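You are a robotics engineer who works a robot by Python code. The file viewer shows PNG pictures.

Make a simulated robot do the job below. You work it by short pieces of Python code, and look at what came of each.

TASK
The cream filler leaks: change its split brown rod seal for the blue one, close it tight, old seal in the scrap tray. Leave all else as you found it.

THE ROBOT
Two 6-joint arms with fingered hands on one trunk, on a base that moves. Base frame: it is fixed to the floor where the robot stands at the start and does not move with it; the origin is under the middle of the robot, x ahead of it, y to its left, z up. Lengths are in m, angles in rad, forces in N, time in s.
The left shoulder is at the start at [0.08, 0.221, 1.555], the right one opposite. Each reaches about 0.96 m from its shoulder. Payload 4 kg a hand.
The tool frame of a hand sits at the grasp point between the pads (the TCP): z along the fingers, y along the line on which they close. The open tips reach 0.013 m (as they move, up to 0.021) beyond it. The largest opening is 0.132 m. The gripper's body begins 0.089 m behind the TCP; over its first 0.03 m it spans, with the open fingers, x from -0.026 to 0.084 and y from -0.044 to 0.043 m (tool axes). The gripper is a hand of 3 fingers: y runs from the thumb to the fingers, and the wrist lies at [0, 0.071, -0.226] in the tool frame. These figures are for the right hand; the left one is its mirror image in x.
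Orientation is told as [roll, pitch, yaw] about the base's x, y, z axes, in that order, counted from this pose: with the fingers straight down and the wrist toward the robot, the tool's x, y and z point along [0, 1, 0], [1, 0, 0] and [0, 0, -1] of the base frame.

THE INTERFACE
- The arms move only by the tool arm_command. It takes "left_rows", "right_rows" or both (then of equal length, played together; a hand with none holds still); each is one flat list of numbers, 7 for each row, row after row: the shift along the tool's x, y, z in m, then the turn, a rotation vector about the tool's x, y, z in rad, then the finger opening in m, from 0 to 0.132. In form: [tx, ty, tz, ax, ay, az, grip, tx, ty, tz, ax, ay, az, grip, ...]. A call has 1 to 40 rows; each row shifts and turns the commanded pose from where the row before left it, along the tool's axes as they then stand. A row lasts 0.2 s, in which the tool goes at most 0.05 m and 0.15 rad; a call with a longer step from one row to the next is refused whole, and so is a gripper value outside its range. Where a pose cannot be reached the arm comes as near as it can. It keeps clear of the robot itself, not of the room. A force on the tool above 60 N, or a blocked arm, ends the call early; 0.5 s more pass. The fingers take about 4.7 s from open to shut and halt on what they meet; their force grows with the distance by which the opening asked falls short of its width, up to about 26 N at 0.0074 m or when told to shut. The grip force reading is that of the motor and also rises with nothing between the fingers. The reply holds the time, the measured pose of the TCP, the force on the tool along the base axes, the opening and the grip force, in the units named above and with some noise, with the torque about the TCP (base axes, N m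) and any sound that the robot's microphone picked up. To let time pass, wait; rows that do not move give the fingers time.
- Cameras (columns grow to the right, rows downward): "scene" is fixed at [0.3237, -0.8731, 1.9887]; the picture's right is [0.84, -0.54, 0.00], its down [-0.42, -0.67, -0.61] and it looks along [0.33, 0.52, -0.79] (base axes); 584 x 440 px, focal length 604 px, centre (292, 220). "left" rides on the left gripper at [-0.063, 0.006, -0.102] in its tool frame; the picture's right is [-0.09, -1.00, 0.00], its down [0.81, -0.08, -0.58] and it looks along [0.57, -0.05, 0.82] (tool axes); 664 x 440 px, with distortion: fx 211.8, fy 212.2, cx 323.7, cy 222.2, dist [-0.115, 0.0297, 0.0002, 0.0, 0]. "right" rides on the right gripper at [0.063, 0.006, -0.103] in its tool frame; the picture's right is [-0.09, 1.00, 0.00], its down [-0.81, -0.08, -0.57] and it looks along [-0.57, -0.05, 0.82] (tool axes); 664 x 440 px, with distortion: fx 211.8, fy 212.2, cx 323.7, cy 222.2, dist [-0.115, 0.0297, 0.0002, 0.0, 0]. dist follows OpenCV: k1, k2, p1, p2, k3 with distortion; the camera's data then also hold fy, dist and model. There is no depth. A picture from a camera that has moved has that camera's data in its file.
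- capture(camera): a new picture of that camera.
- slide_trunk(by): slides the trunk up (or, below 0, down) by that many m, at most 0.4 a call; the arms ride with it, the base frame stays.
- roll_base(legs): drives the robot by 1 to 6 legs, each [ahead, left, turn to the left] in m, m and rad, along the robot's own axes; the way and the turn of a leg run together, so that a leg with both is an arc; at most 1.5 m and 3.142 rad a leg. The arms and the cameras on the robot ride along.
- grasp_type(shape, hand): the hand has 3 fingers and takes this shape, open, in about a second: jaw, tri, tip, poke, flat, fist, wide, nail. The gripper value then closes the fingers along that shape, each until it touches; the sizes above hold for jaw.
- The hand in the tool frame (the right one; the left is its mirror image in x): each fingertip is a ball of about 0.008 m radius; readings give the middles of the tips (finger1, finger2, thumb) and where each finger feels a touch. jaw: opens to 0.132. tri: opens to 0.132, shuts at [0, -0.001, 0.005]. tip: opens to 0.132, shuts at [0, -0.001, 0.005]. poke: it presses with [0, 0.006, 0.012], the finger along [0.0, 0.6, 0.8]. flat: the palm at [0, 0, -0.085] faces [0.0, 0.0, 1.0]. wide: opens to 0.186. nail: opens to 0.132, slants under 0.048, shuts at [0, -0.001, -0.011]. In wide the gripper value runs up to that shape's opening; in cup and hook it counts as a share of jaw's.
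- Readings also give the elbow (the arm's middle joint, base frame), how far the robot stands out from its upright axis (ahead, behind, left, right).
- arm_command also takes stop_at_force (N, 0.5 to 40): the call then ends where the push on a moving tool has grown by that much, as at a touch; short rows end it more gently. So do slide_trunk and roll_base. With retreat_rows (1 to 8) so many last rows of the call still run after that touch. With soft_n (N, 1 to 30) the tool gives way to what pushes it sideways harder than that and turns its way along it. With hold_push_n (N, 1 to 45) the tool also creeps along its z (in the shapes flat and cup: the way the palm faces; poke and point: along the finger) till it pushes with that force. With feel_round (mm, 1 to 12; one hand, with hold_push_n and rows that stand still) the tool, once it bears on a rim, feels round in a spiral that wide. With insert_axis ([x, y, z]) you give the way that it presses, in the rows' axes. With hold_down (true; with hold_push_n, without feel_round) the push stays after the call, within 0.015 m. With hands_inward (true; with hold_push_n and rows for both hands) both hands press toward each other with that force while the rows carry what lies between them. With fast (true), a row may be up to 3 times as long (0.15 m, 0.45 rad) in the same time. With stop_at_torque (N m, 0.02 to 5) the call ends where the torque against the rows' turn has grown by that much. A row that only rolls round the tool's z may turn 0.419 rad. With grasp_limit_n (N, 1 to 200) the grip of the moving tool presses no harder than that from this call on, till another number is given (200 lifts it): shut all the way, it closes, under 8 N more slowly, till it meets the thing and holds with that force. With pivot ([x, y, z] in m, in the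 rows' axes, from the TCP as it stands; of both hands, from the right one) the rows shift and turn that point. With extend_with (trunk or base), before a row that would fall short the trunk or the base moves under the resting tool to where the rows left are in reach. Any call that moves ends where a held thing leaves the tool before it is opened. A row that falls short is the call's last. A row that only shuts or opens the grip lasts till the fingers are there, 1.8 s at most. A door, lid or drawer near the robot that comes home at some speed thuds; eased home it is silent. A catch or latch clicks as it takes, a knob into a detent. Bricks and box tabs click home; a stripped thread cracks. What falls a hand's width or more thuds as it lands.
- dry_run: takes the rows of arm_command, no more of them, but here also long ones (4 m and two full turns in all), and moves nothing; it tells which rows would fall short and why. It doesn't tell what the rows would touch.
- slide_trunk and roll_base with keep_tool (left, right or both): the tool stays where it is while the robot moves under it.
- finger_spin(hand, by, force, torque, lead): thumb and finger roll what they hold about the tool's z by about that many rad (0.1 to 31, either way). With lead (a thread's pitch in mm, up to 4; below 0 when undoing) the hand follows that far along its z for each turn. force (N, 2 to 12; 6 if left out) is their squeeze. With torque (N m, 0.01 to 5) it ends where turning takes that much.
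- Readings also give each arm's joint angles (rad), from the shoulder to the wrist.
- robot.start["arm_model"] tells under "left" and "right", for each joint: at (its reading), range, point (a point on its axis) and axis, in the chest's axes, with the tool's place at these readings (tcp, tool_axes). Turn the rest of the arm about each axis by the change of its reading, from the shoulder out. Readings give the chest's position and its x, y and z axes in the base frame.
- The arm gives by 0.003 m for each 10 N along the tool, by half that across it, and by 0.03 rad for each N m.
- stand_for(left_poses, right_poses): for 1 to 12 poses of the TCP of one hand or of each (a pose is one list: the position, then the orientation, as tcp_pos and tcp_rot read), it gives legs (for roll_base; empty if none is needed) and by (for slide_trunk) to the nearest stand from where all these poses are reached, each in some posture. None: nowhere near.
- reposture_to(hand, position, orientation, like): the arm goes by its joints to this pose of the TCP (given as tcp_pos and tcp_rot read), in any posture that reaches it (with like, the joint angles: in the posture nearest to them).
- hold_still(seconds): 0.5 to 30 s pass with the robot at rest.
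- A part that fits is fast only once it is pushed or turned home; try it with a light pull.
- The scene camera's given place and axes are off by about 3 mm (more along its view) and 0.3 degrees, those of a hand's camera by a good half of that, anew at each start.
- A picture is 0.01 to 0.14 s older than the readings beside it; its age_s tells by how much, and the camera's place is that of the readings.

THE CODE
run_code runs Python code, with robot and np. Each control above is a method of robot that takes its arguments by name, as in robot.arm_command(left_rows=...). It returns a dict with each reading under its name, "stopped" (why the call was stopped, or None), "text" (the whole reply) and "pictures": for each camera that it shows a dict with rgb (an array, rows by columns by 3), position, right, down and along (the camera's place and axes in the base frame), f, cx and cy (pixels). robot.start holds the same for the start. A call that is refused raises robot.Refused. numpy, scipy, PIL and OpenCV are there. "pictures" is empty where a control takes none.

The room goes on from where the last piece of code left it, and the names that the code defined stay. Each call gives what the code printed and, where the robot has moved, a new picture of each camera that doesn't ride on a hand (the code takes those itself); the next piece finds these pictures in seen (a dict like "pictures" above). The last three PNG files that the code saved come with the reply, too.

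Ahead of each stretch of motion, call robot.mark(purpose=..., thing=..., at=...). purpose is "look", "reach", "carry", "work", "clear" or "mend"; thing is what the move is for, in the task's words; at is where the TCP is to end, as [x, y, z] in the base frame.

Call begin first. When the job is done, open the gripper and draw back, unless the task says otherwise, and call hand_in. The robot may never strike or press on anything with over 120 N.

Request:
begin()

```text
The code runs in /workdir/runs/start0.
time: 0.0
left_tcp_pos: [0.6018, 0.2194, 0.9408]
left_tcp_rot: [0.0, 0.002, 0.002]
left_contact_force: [-0.2, 0.2, 0.7]
left_wrist_torque: [0.0, -0.01, -0.01]
left_finger_gap: 0.132
left_grip_force: 0.0
left_shape: jaw
left_fingertips: [[-0.0124, 0.0731, 0.0046], [0.0124, 0.0739, 0.005], [0.0004, -0.0745, 0.0036]]
left_joint angles: [0.0, 0.682, 0.0, 0.644, 0.0, -2.023, 0.0]
left_elbow: [0.346, 0.2231, 1.2868]
right_tcp_pos: [0.5691, -0.3997, 0.9423]
right_tcp_rot: [0.0, 0.002, 0.0]
right_contact_force: [-0.5, -0.1, -0.6]
right_wrist_torque: [-0.02, 0.01, -0.01]
right_finger_gap: 0.1319
right_grip_force: 0.1
right_shape: jaw
right_fingertips: [[0.0121, 0.0741, 0.0045], [-0.0121, 0.0738, 0.0042], [0.0, -0.075, 0.0035]]
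right_joint angles: [0.311, 0.649, 0.0, 0.709, -0.218, -2.021, -0.337]
right_elbow: [0.3219, -0.2975, 1.2811]
trunk travel left (down, up): [-0.808, 0.032]
robot x, y, heading: [-0.0012, -0.0018, -0.004]
stands out: [0.727, 0.29, 0.292, 0.449]
chest position: [0.0056, -0.002, 1.5562]
chest axes: [[1.0, 0.0, -0.0035], [0.0, 1.0, 0.0005], [0.0035, -0.0005, 1.0]]
at 0 s; pictures: scene
```

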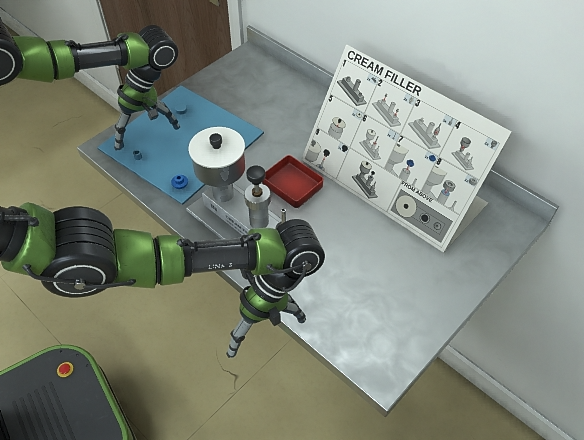

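```python
from PIL import Image
import cv2
print(robot.start.keys())
def save(p,name,scale=2,crop=None):
    im=Image.fromarray(p['rgb'])
    if crop: im=im.crop(crop)
    im=im.resize((int(im.width*scale),int(im.height*scale)),Image.LANCZOS); im.save(name)
P={}
for c in ['scene','left','right']:
    r=robot.capture(camera=c)
    P[c]=r['pictures'][c]
    print({k:v for k,v in P[c].items() if k!='rgb'})
    save(P[c],c+'.png',2.5)
print(robot.start['arm_model'])
```

```text
dict_keys(['stopped', 'text', 'time', 'left_tcp_pos', 'left_tcp_rot', 'left_contact_force', 'left_wrist_torque', 'left_finger_gap', 'left_grip_force', 'left_shape', 'left_fingertips', 'left_joint angles', 'left_elbow', 'right_tcp_pos', 'right_tcp_rot', 'right_contact_force', 'right_wrist_torque', 'right_finger_gap', 'right_grip_force', 'right_shape', 'right_fingertips', 'right_joint angles', 'right_elbow', 'trunk travel left (down, up)', 'robot x, y, heading', 'stands out', 'chest position', 'chest axes', 'pictures', 'arm_model'])
{'position': array([ 0.3237, -0.8731,  1.9887]), 'right': array([ 0.8429, -0.5381,  0.    ]), 'down': array([-0.425 , -0.6657, -0.6133]), 'along': array([ 0.33  ,  0.517 , -0.7898]), 'f': 604.4, 'cx': 292.0, 'cy': 220.0, 'age_s': 0.109}
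{'position': array([0.607 , 0.1596, 1.0432]), 'right': array([-0.9956, -0.0934,  0.0037]), 'down': array([-0.0742,  0.814 ,  0.576 ]), 'along': array([-0.0568,  0.5733, -0.8174]), 'f': 211.8, 'cx': 323.7, 'cy': 222.2, 'fy': 212.2, 'dist': array([-0.115 ,  0.0297,  0.0002,  0.    ,  0.    ]), 'model': 'radial', 'age_s': 0.047}
{'position': array([ 0.5761, -0.3358,  1.0451]), 'right': array([ 0.9958, -0.0916, -0.0012]), 'down': array([-0.0743, -0.8144,  0.5756]), 'along': array([-0.0537, -0.5731, -0.8177]), 'f': 211.8, 'cx': 323.7, 'cy': 222.2, 'fy': 212.2, 'dist': array([-0.115 ,  0.0297,  0.0002,  0.    ,  0.    ]), 'model': 'radial', 'age_s': 0.035}
{'left': {'at': [0.0, 0.68242, 0.0, 0.64385, 0.0, -2.02319, 0.0], 'range': [[-1.8675, 1.8675], [-1.15192, 2.16421], [0.0, 0.0], [0.03491, 2.56563], [-2.86234, 2.86234], [-2.00713, 2.00713], [-3.00197, 3.00197]], 'point': [[0.0742, 0.2217, 0.1039], [0.0746, 0.2216, 0.0003], [0.1458, 0.2216, -0.0868], [0.3415, 0.2215, -0.2658], [0.4387, 0.2214, -0.3288], [0.6645, 0.2214, -0.3843], [0.6198, 0.2214, -0.4382]], 'axis': [[-0.0035, 0.0005, 1.0], [0.0, -1.0, 0.0005], [0.0, 0.0, 0.0], [0.0, -1.0, 0.0005], [-0.9711, 0.0001, 0.2387], [0.0, -1.0, 0.0004], [0.6392, 0.0003, 0.7691]], 'slides': [False, False, False, False, False, False, False], 'tcp': [0.5949, 0.2213, -0.6103], 'tool_axes': [[0.0, 1.0, -0.0005], [1.0, 0.0, 0.0047], [0.0047, -0.0005, -1.0]]}, 'right': {'at': [0.30997, 0.64996, 0.0, 0.70895, -0.21886, -2.02127, -0.33755], 'range': [[-1.8675, 1.8675], [-1.15192, 2.16421], [0.0, 0.0], [0.03491, 2.56563], [-2.86234, 2.86234], [-2.00713, 2.00713], [-3.00197, 3.00197]], 'point': [[0.0742, -0.22, 0.1041], [0.0746, -0.2201, 0.0005], [0.1397, -0.2409, -0.0888], [0.3204, -0.2986, -0.2742], [0.4149, -0.3289, -0.3339], [0.6316, -0.3983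, -0.3821], [0.5869, -0.3983, -0.436]], 'axis': [[0.0035, -0.0005, -1.0], [-0.3051, -0.9523, -0.0006], [0.0, 0.0, 0.0], [-0.3051, -0.9523, -0.0006], [0.9317, -0.2984, -0.207], [-0.2551, -0.9434, 0.2119], [-0.6384, -0.0003, -0.7697]], 'slides': [False, False, False, False, False, False, False], 'tcp': [0.5622, -0.3984, -0.6081], 'tool_axes': [[0.0001, 1.0, -0.0005], [1.0, -0.0001, 0.0058], [0.0058, -0.0005, -1.0]]}}
at 0 s; pictures: scene.png, left.png, right.png
```

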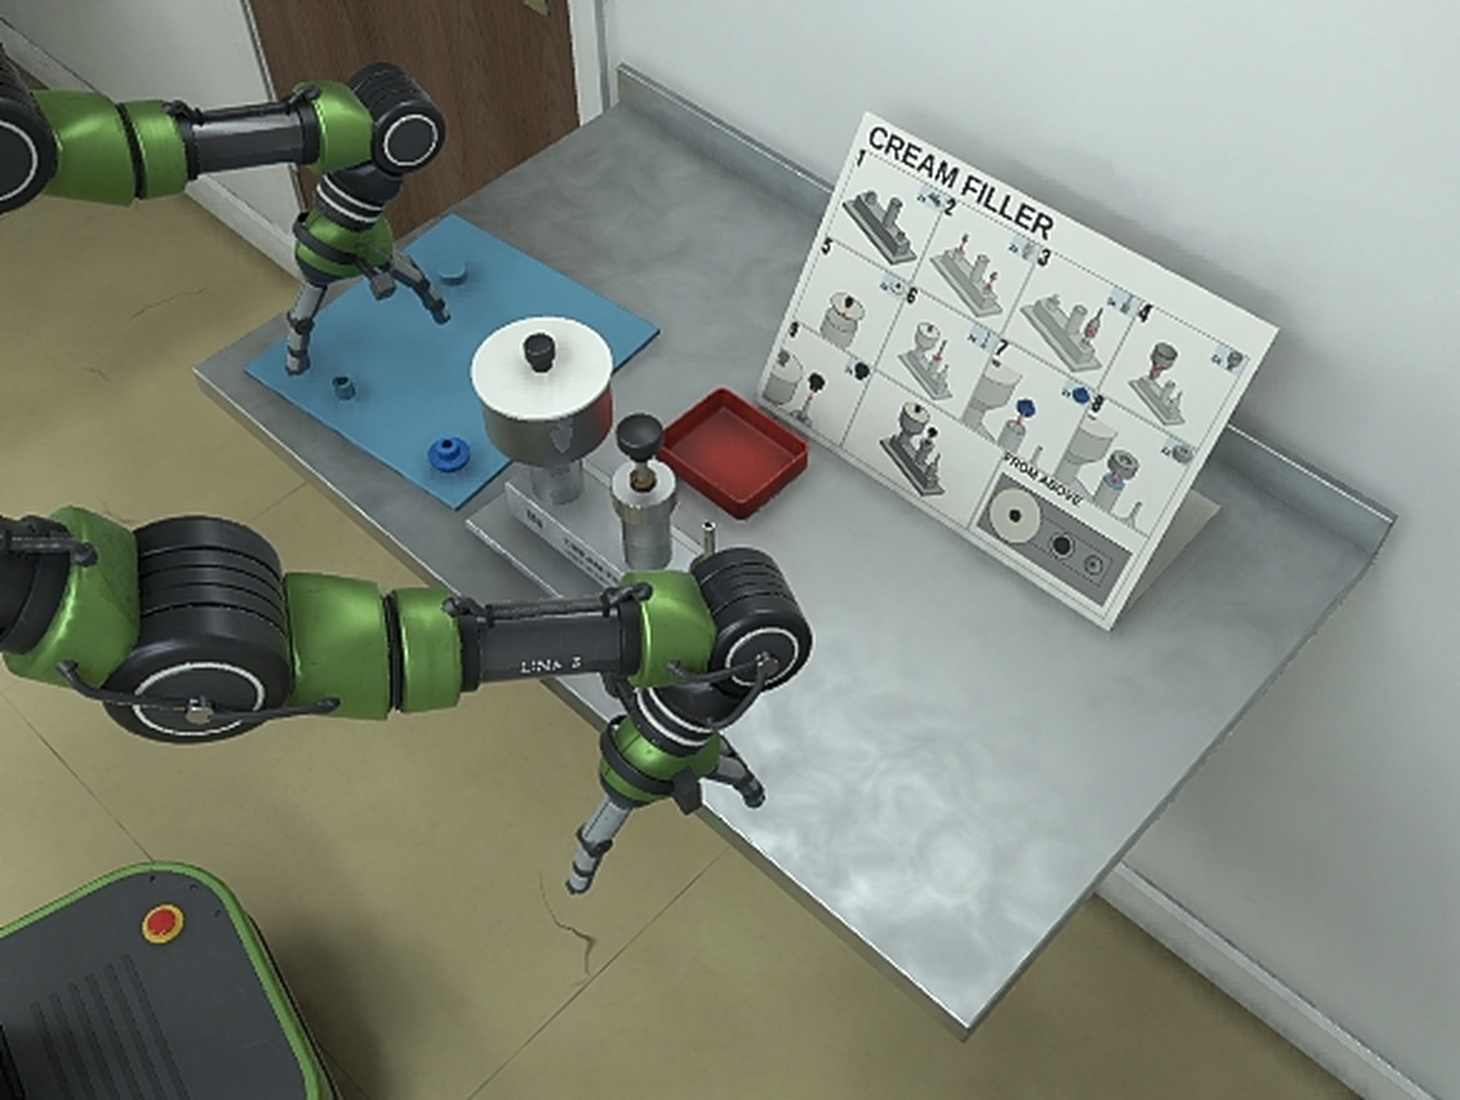

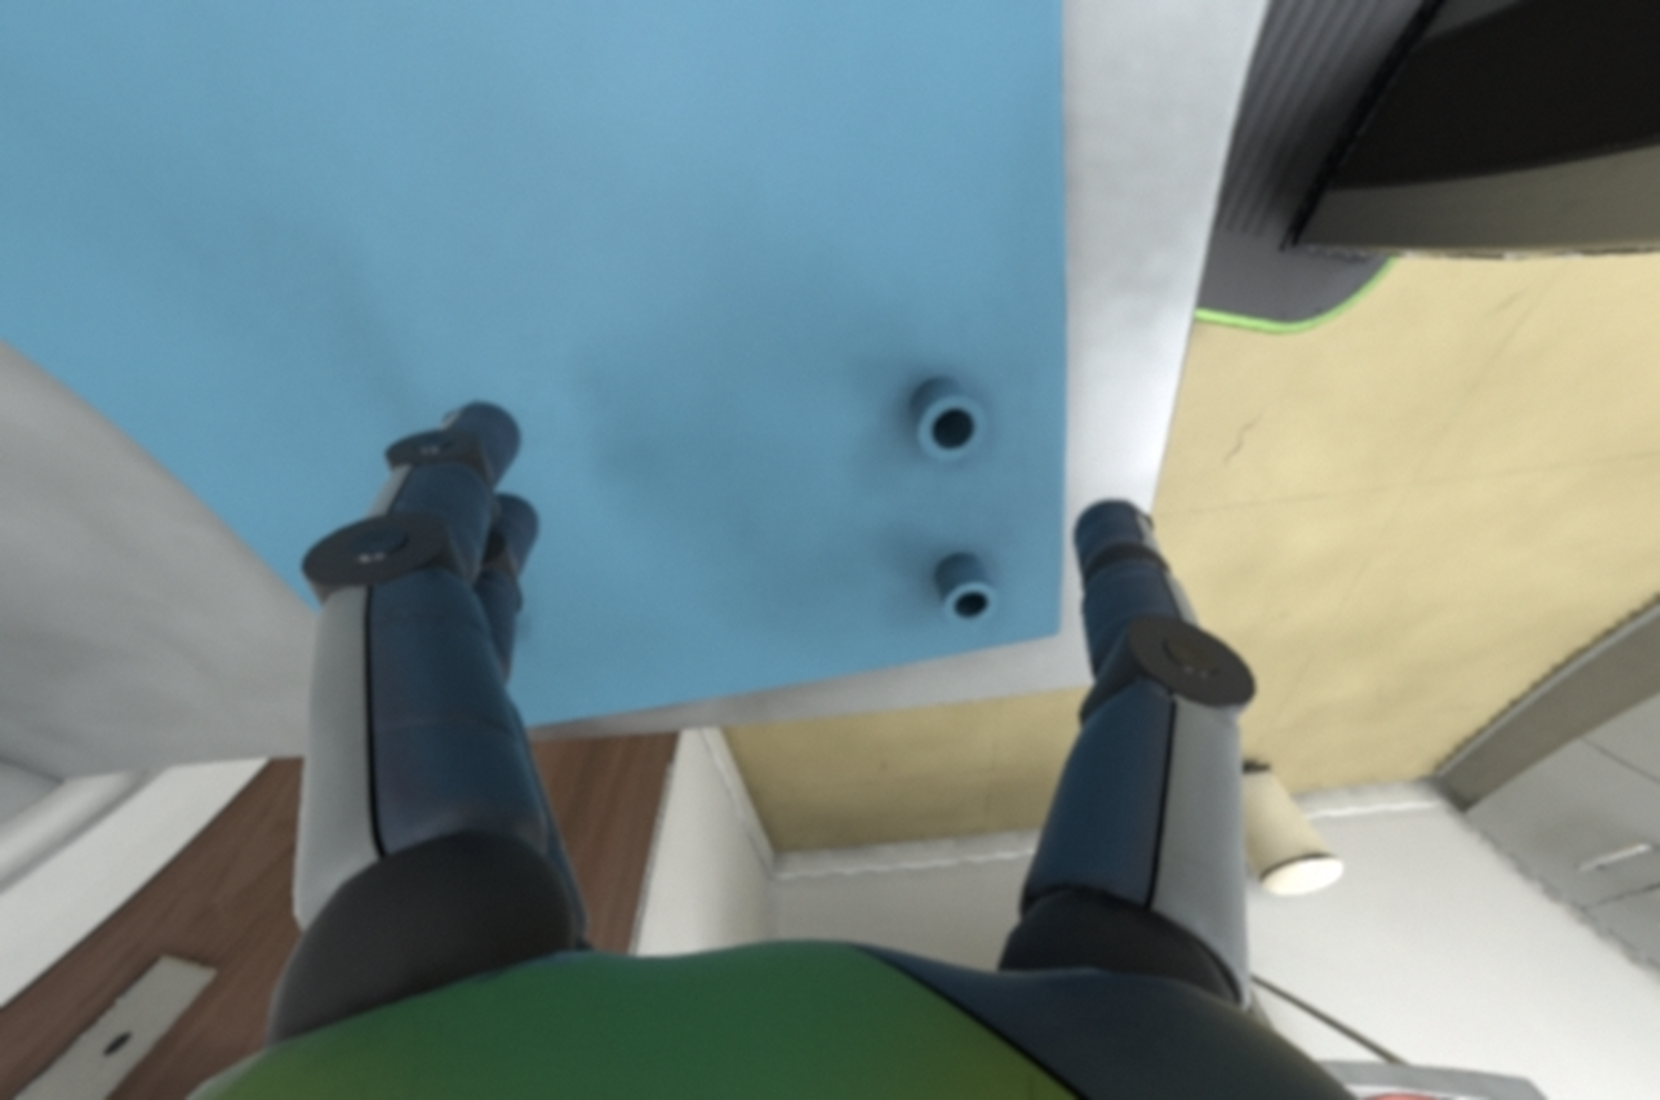

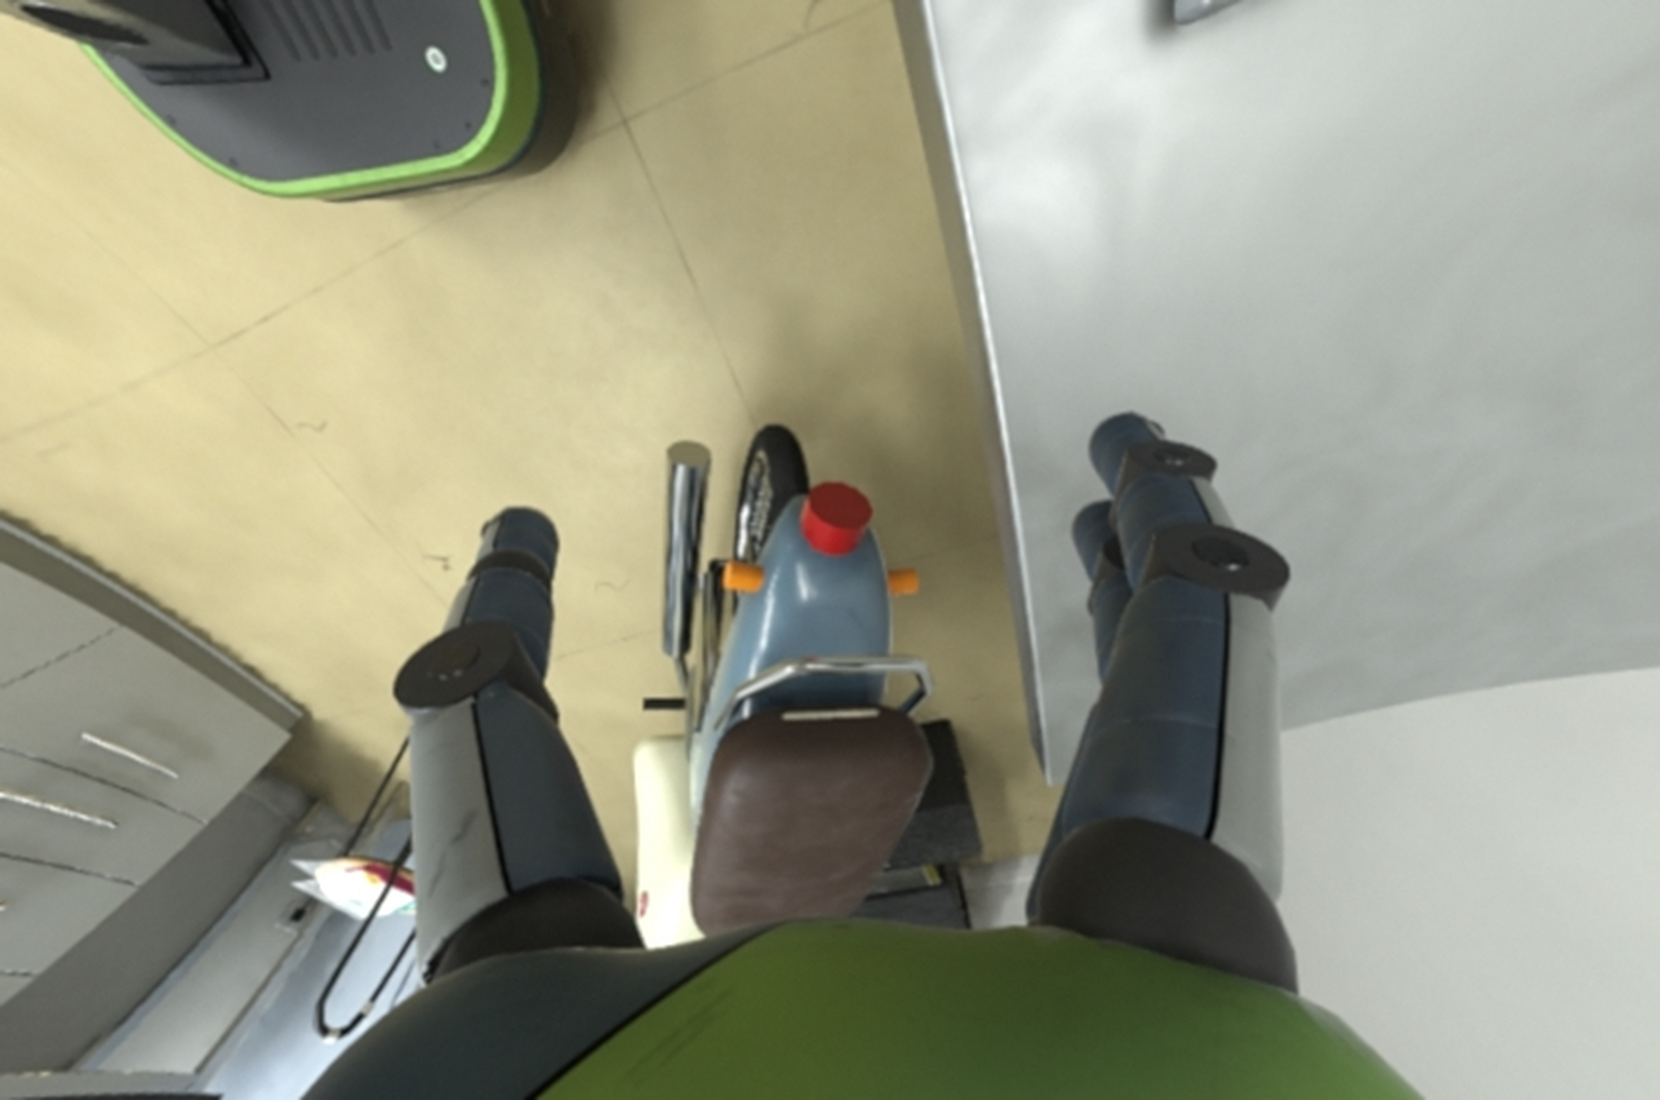

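```python
def avg(c,n=8):
    ims=[]
    for i in range(n):
        p=robot.capture(camera=c)['pictures'][c]; ims.append(p['rgb'].astype(float))
    p=dict(p); p['rgb']=np.mean(ims,0).clip(0,255).astype(np.uint8); return p
S=avg('scene',12)
save(S,'card.png',7,(295,35,520,260))
save(S,'filler.png',10,(160,115,330,245))
save(S,'mat.png',8,(90,75,270,210))
```

```text
at 0 s; pictures: card.png, filler.png, mat.png
```

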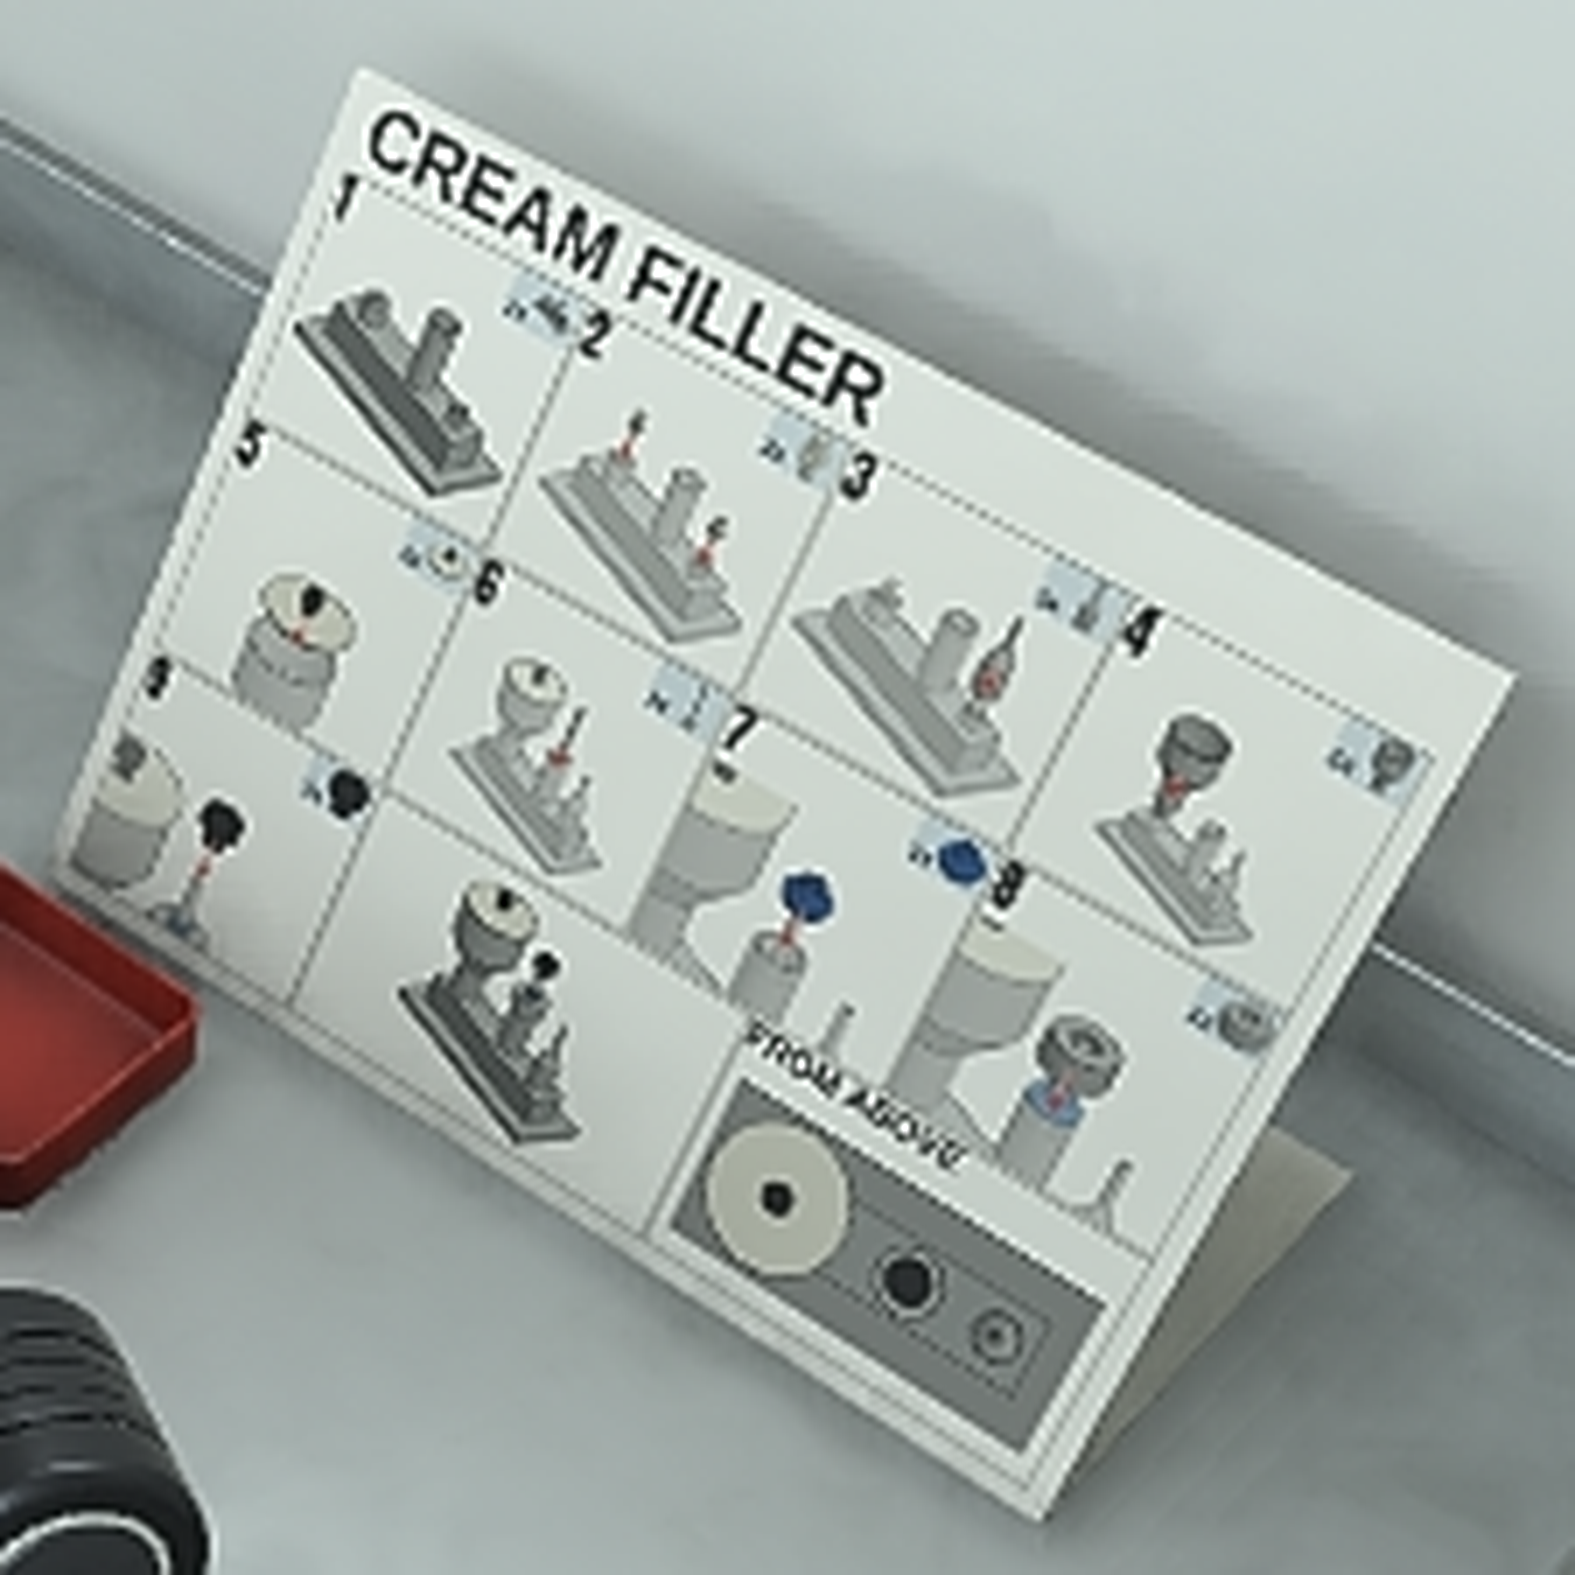

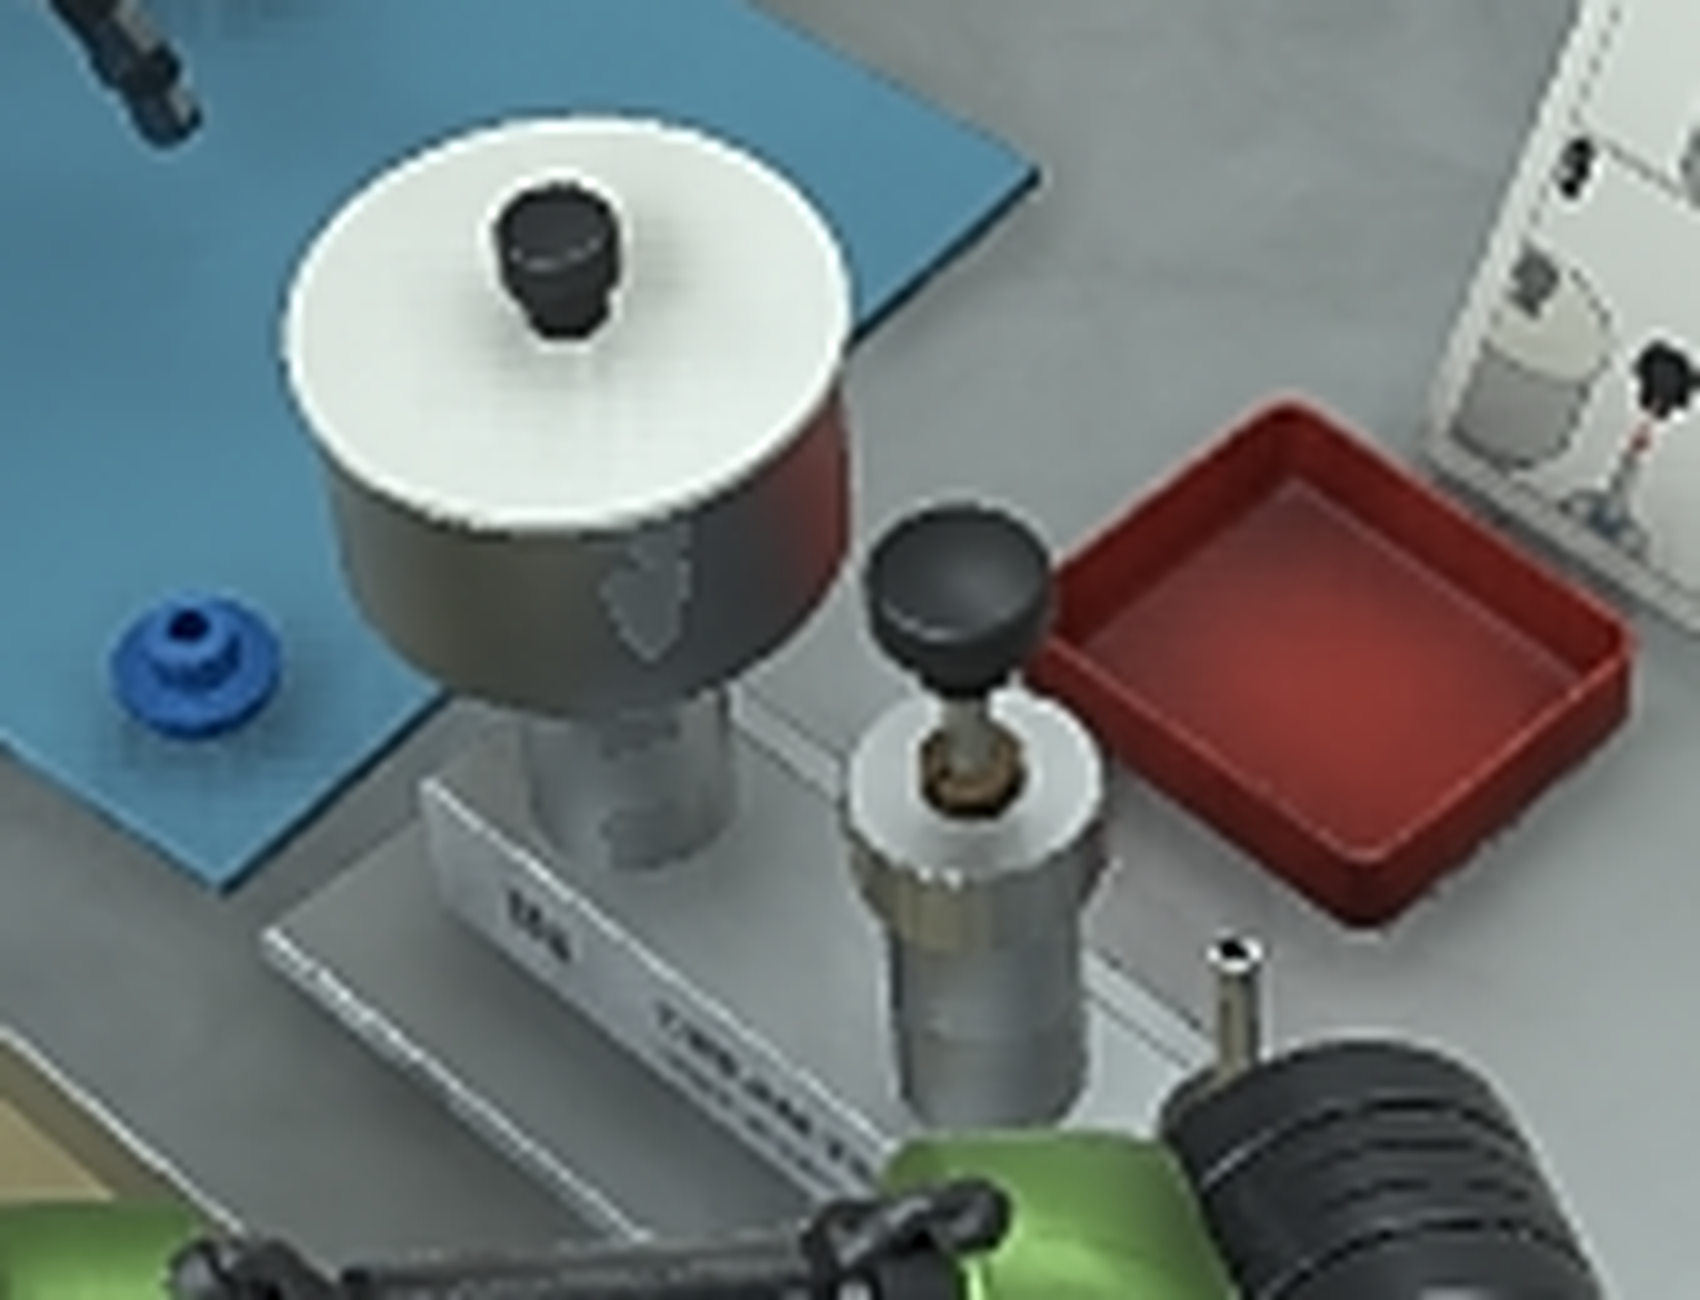

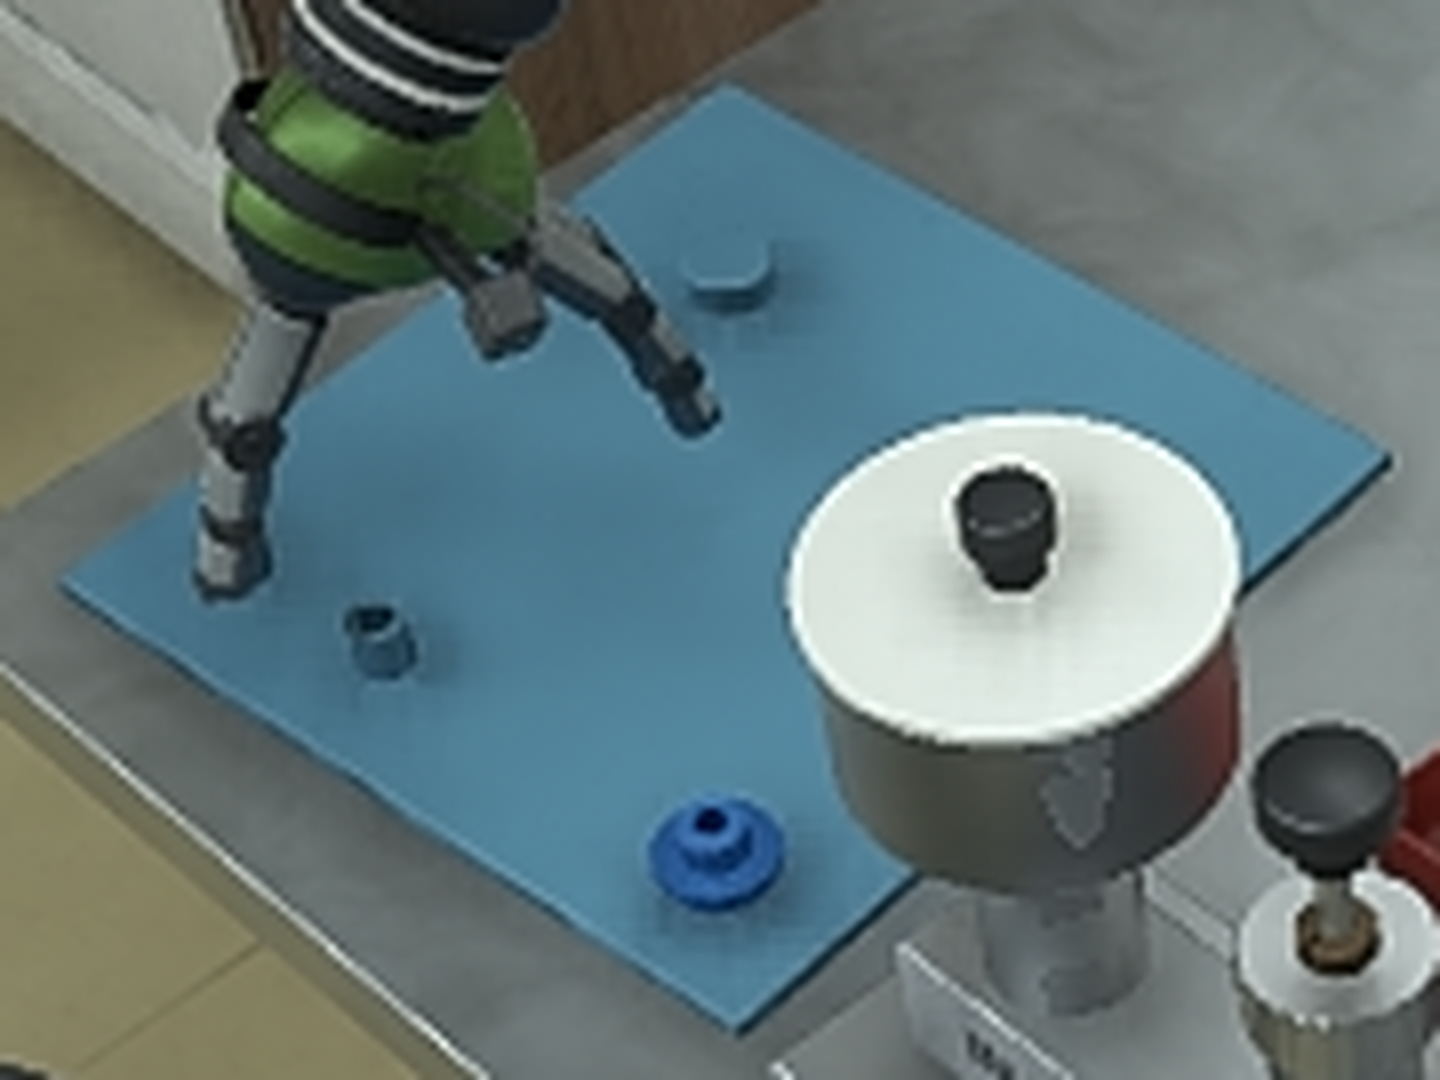

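```python
from scipy.spatial.transform import Rotation as Rot
def ray(p,u,v):
    if 'dist' in p:
        K=np.array([[p['f'],0,p['cx']],[0,p['fy'],p['cy']],[0,0,1]])
        x,y=cv2.undistortPointsIter(np.array([[[u,v]]],float),K,np.array(p['dist']),None,None,(3,100,1e-9))[0,0]
    else: x,y=(u-p['cx'])/p['f'],(v-p['cy'])/p['f']
    d=p['right']*x+p['down']*y+p['along']; return np.array(p['position']),d/np.linalg.norm(d)
def proj(p,X):
    X=np.atleast_2d(X)-p['position']; z=X@p['along']; x=X@p['right']/z; y=X@p['down']/z
    if 'dist' in p:
        k1,k2,p1,p2,k3=p['dist']; r2=x*x+y*y; s=1+k1*r2+k2*r2*r2
        x,y=x*s+2*p1*x*y+p2*(r2+2*x*x), y*s+p1*(r2+2*y*y)+2*p2*x*y
        return np.c_[x*p['f']+p['cx'],y*p['fy']+p['cy']]
    return np.c_[x*p['f']+p['cx'],y*p['f']+p['cy']]
def onz(p,u,v,z):
    o,d=ray(p,u,v); return o+d*(z-o[2])/d[2]
def tri(*obs):
    A=np.zeros((3,3));b=np.zeros(3);R=[]
    for p,u,v in obs:
        o,d=ray(p,u,v);M=np.eye(3)-np.outer(d,d);A+=M;b+=M@o;R.append((o,M))
    X=np.linalg.solve(A,b); return X,[round(float(np.linalg.norm(M@(X-o))),4) for o,M in R]
np.set_printoptions(precision=4,suppress=True)
L0=avg('left');R0=avg('right')
print('mat corner',tri((S,90+60/8-.5,75+582/8-.5),(L0,1060/2.5-.5,632/2.5-.5)))
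print('tube',tri((S,90+372/8-.5,75+617/8-.5),(L0,953/2.5-.5,427/2.5-.5)))
print('table corner',tri((S,966/2.5-.5,1026/2.5-.5),(R0,1052/2.5-.5,783/2.5-.5)))
src=np.float32([[295+360/7,35+68/7],[295+1517/7,35+678/7],[295+1040/7,35+1520/7],[295+50/7,35+875/7]])-.5
M=cv2.getPerspectiveTransform(src,np.float32([[0,0],[1700,0],[1700,1300],[0,1300]]))
Image.fromarray(cv2.warpPerspective(S['rgb'],M,(1700,1300),flags=cv2.INTER_LANCZOS4)).save('cardr.png')
```

```text
mat corner (array([0.491 , 0.2986, 0.8934]), [0.005, 0.005])
tube (array([0.564 , 0.2066, 0.9208]), [0.004, 0.004])
table corner (array([ 0.6907, -0.6209,  0.8821]), [0.0017, 0.0017])
at 0 s; pictures: cardr.png
```

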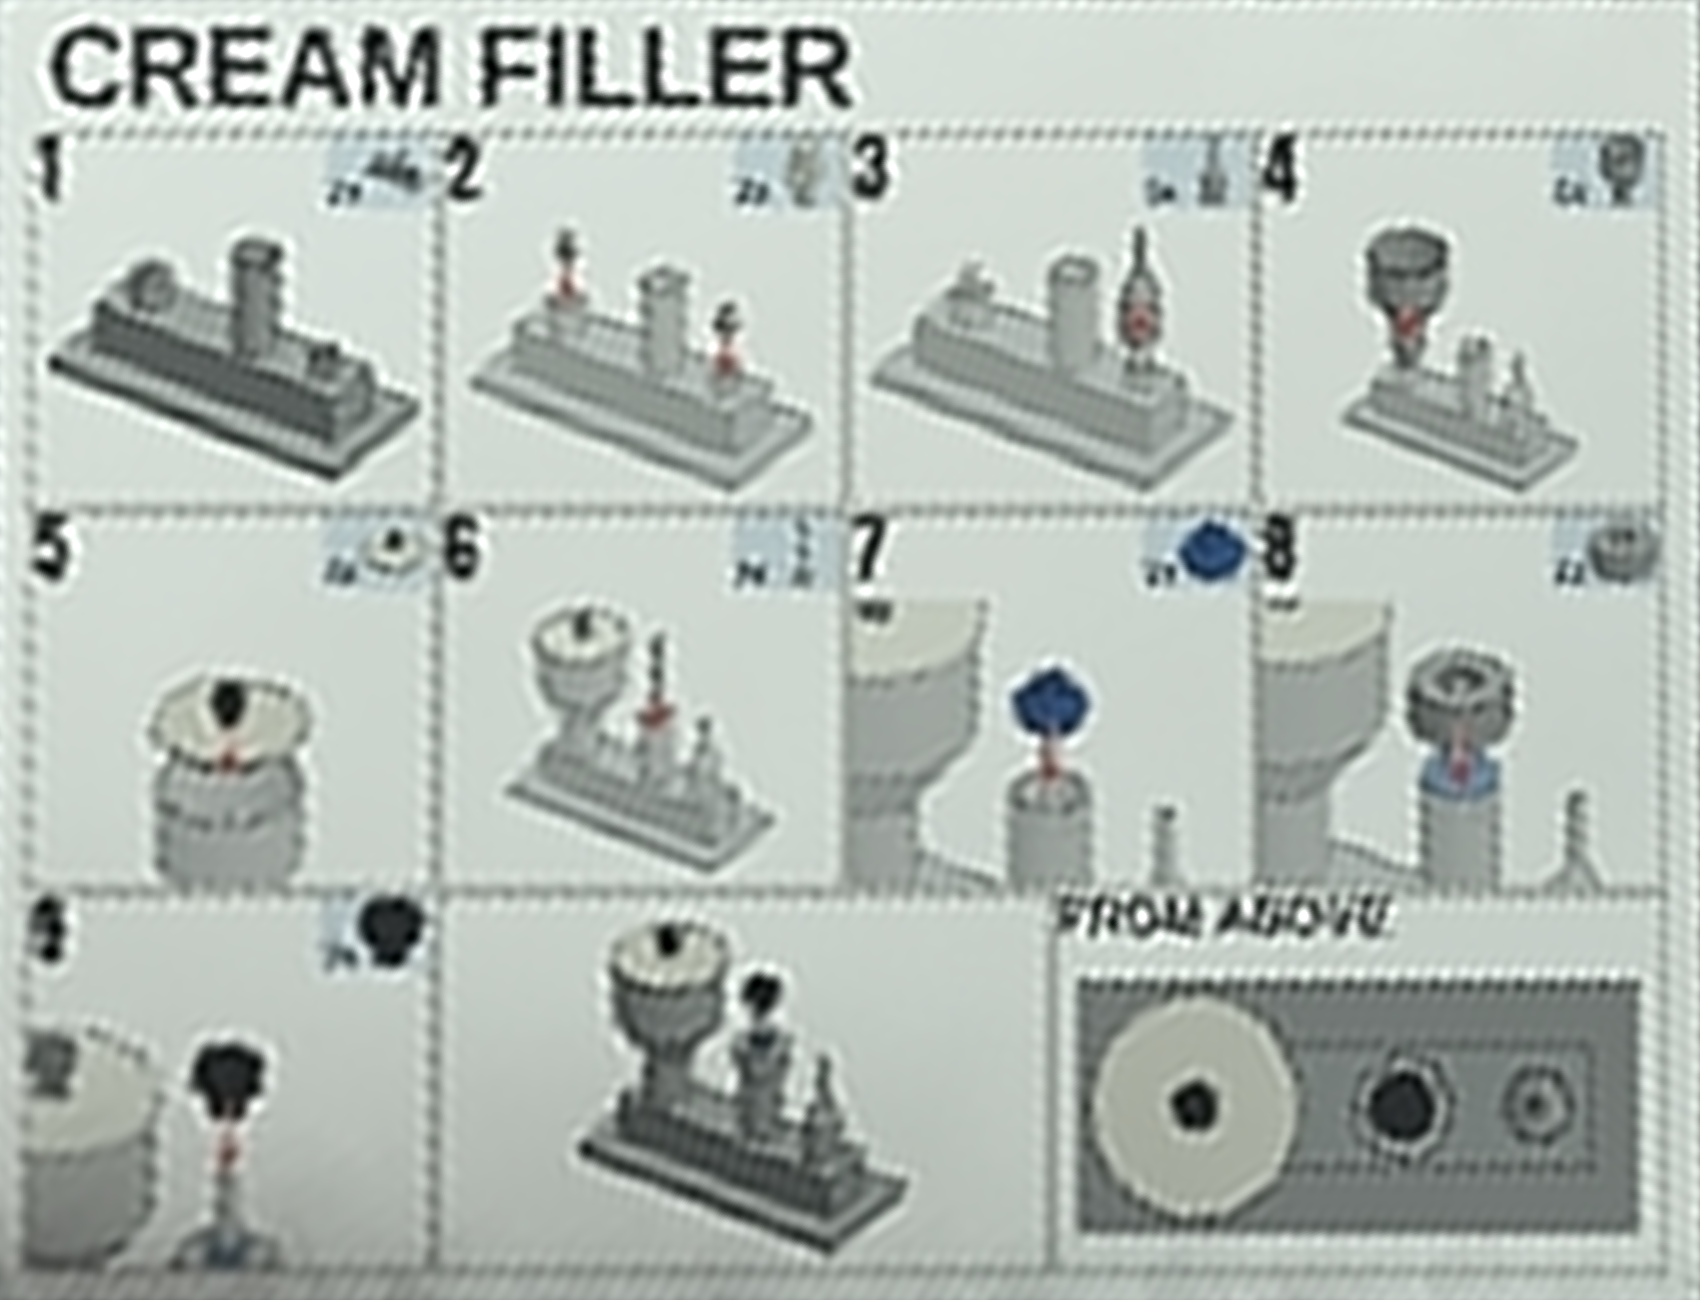

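```python
B0=np.array([[0,1,0],[1,0,0],[0,0,-1.]]).T
def Rof(rpy): return Rot.from_euler('xyz',rpy).as_matrix()@B0
def tips(r,h): return np.array(r[h+'_tcp_pos'])+np.array(r[h+'_fingertips'])@Rof(r[h+'_tcp_rot']).T
from PIL import ImageDraw
def ann(p,name,scale,crop,pts=[],lines=[]):
    if crop is None: crop=(0,0,p['rgb'].shape[1],p['rgb'].shape[0])
    im=Image.fromarray(p['rgb']).crop(crop); im=im.resize((int(im.width*scale),int(im.height*scale)),Image.LANCZOS)
    d=ImageDraw.Draw(im)
    T=lambda X:(proj(p,X)+.5-np.array(crop[:2]))*scale
    for X in pts:
        for u,v in T(X): d.ellipse([u-3,v-3,u+3,v+3],outline='red',fill='yellow')
    for X in lines: d.line([tuple(q) for q in T(X)],fill='red',width=1)
    im.save(name)
st=robot.start
ann(S,'a.png',12,(100,100,200,170),[tips(st,'left')])
ann(S,'b.png',12,(215,295,320,370),[tips(st,'right')])
ann(L0,'c.png',2.5,None,[tips(st,'left')])
print(proj(S,tips(st,'left')),proj(S,tips(st,'right')))
```

```text
[[177.5071 130.571 ]
 [173.4578 124.7616]
 [119.9153 150.0846]] [[296.1011 314.5536]
 [302.7217 323.855 ]
 [232.5734 357.0524]]
at 0 s; pictures: a.png, b.png, c.png
```

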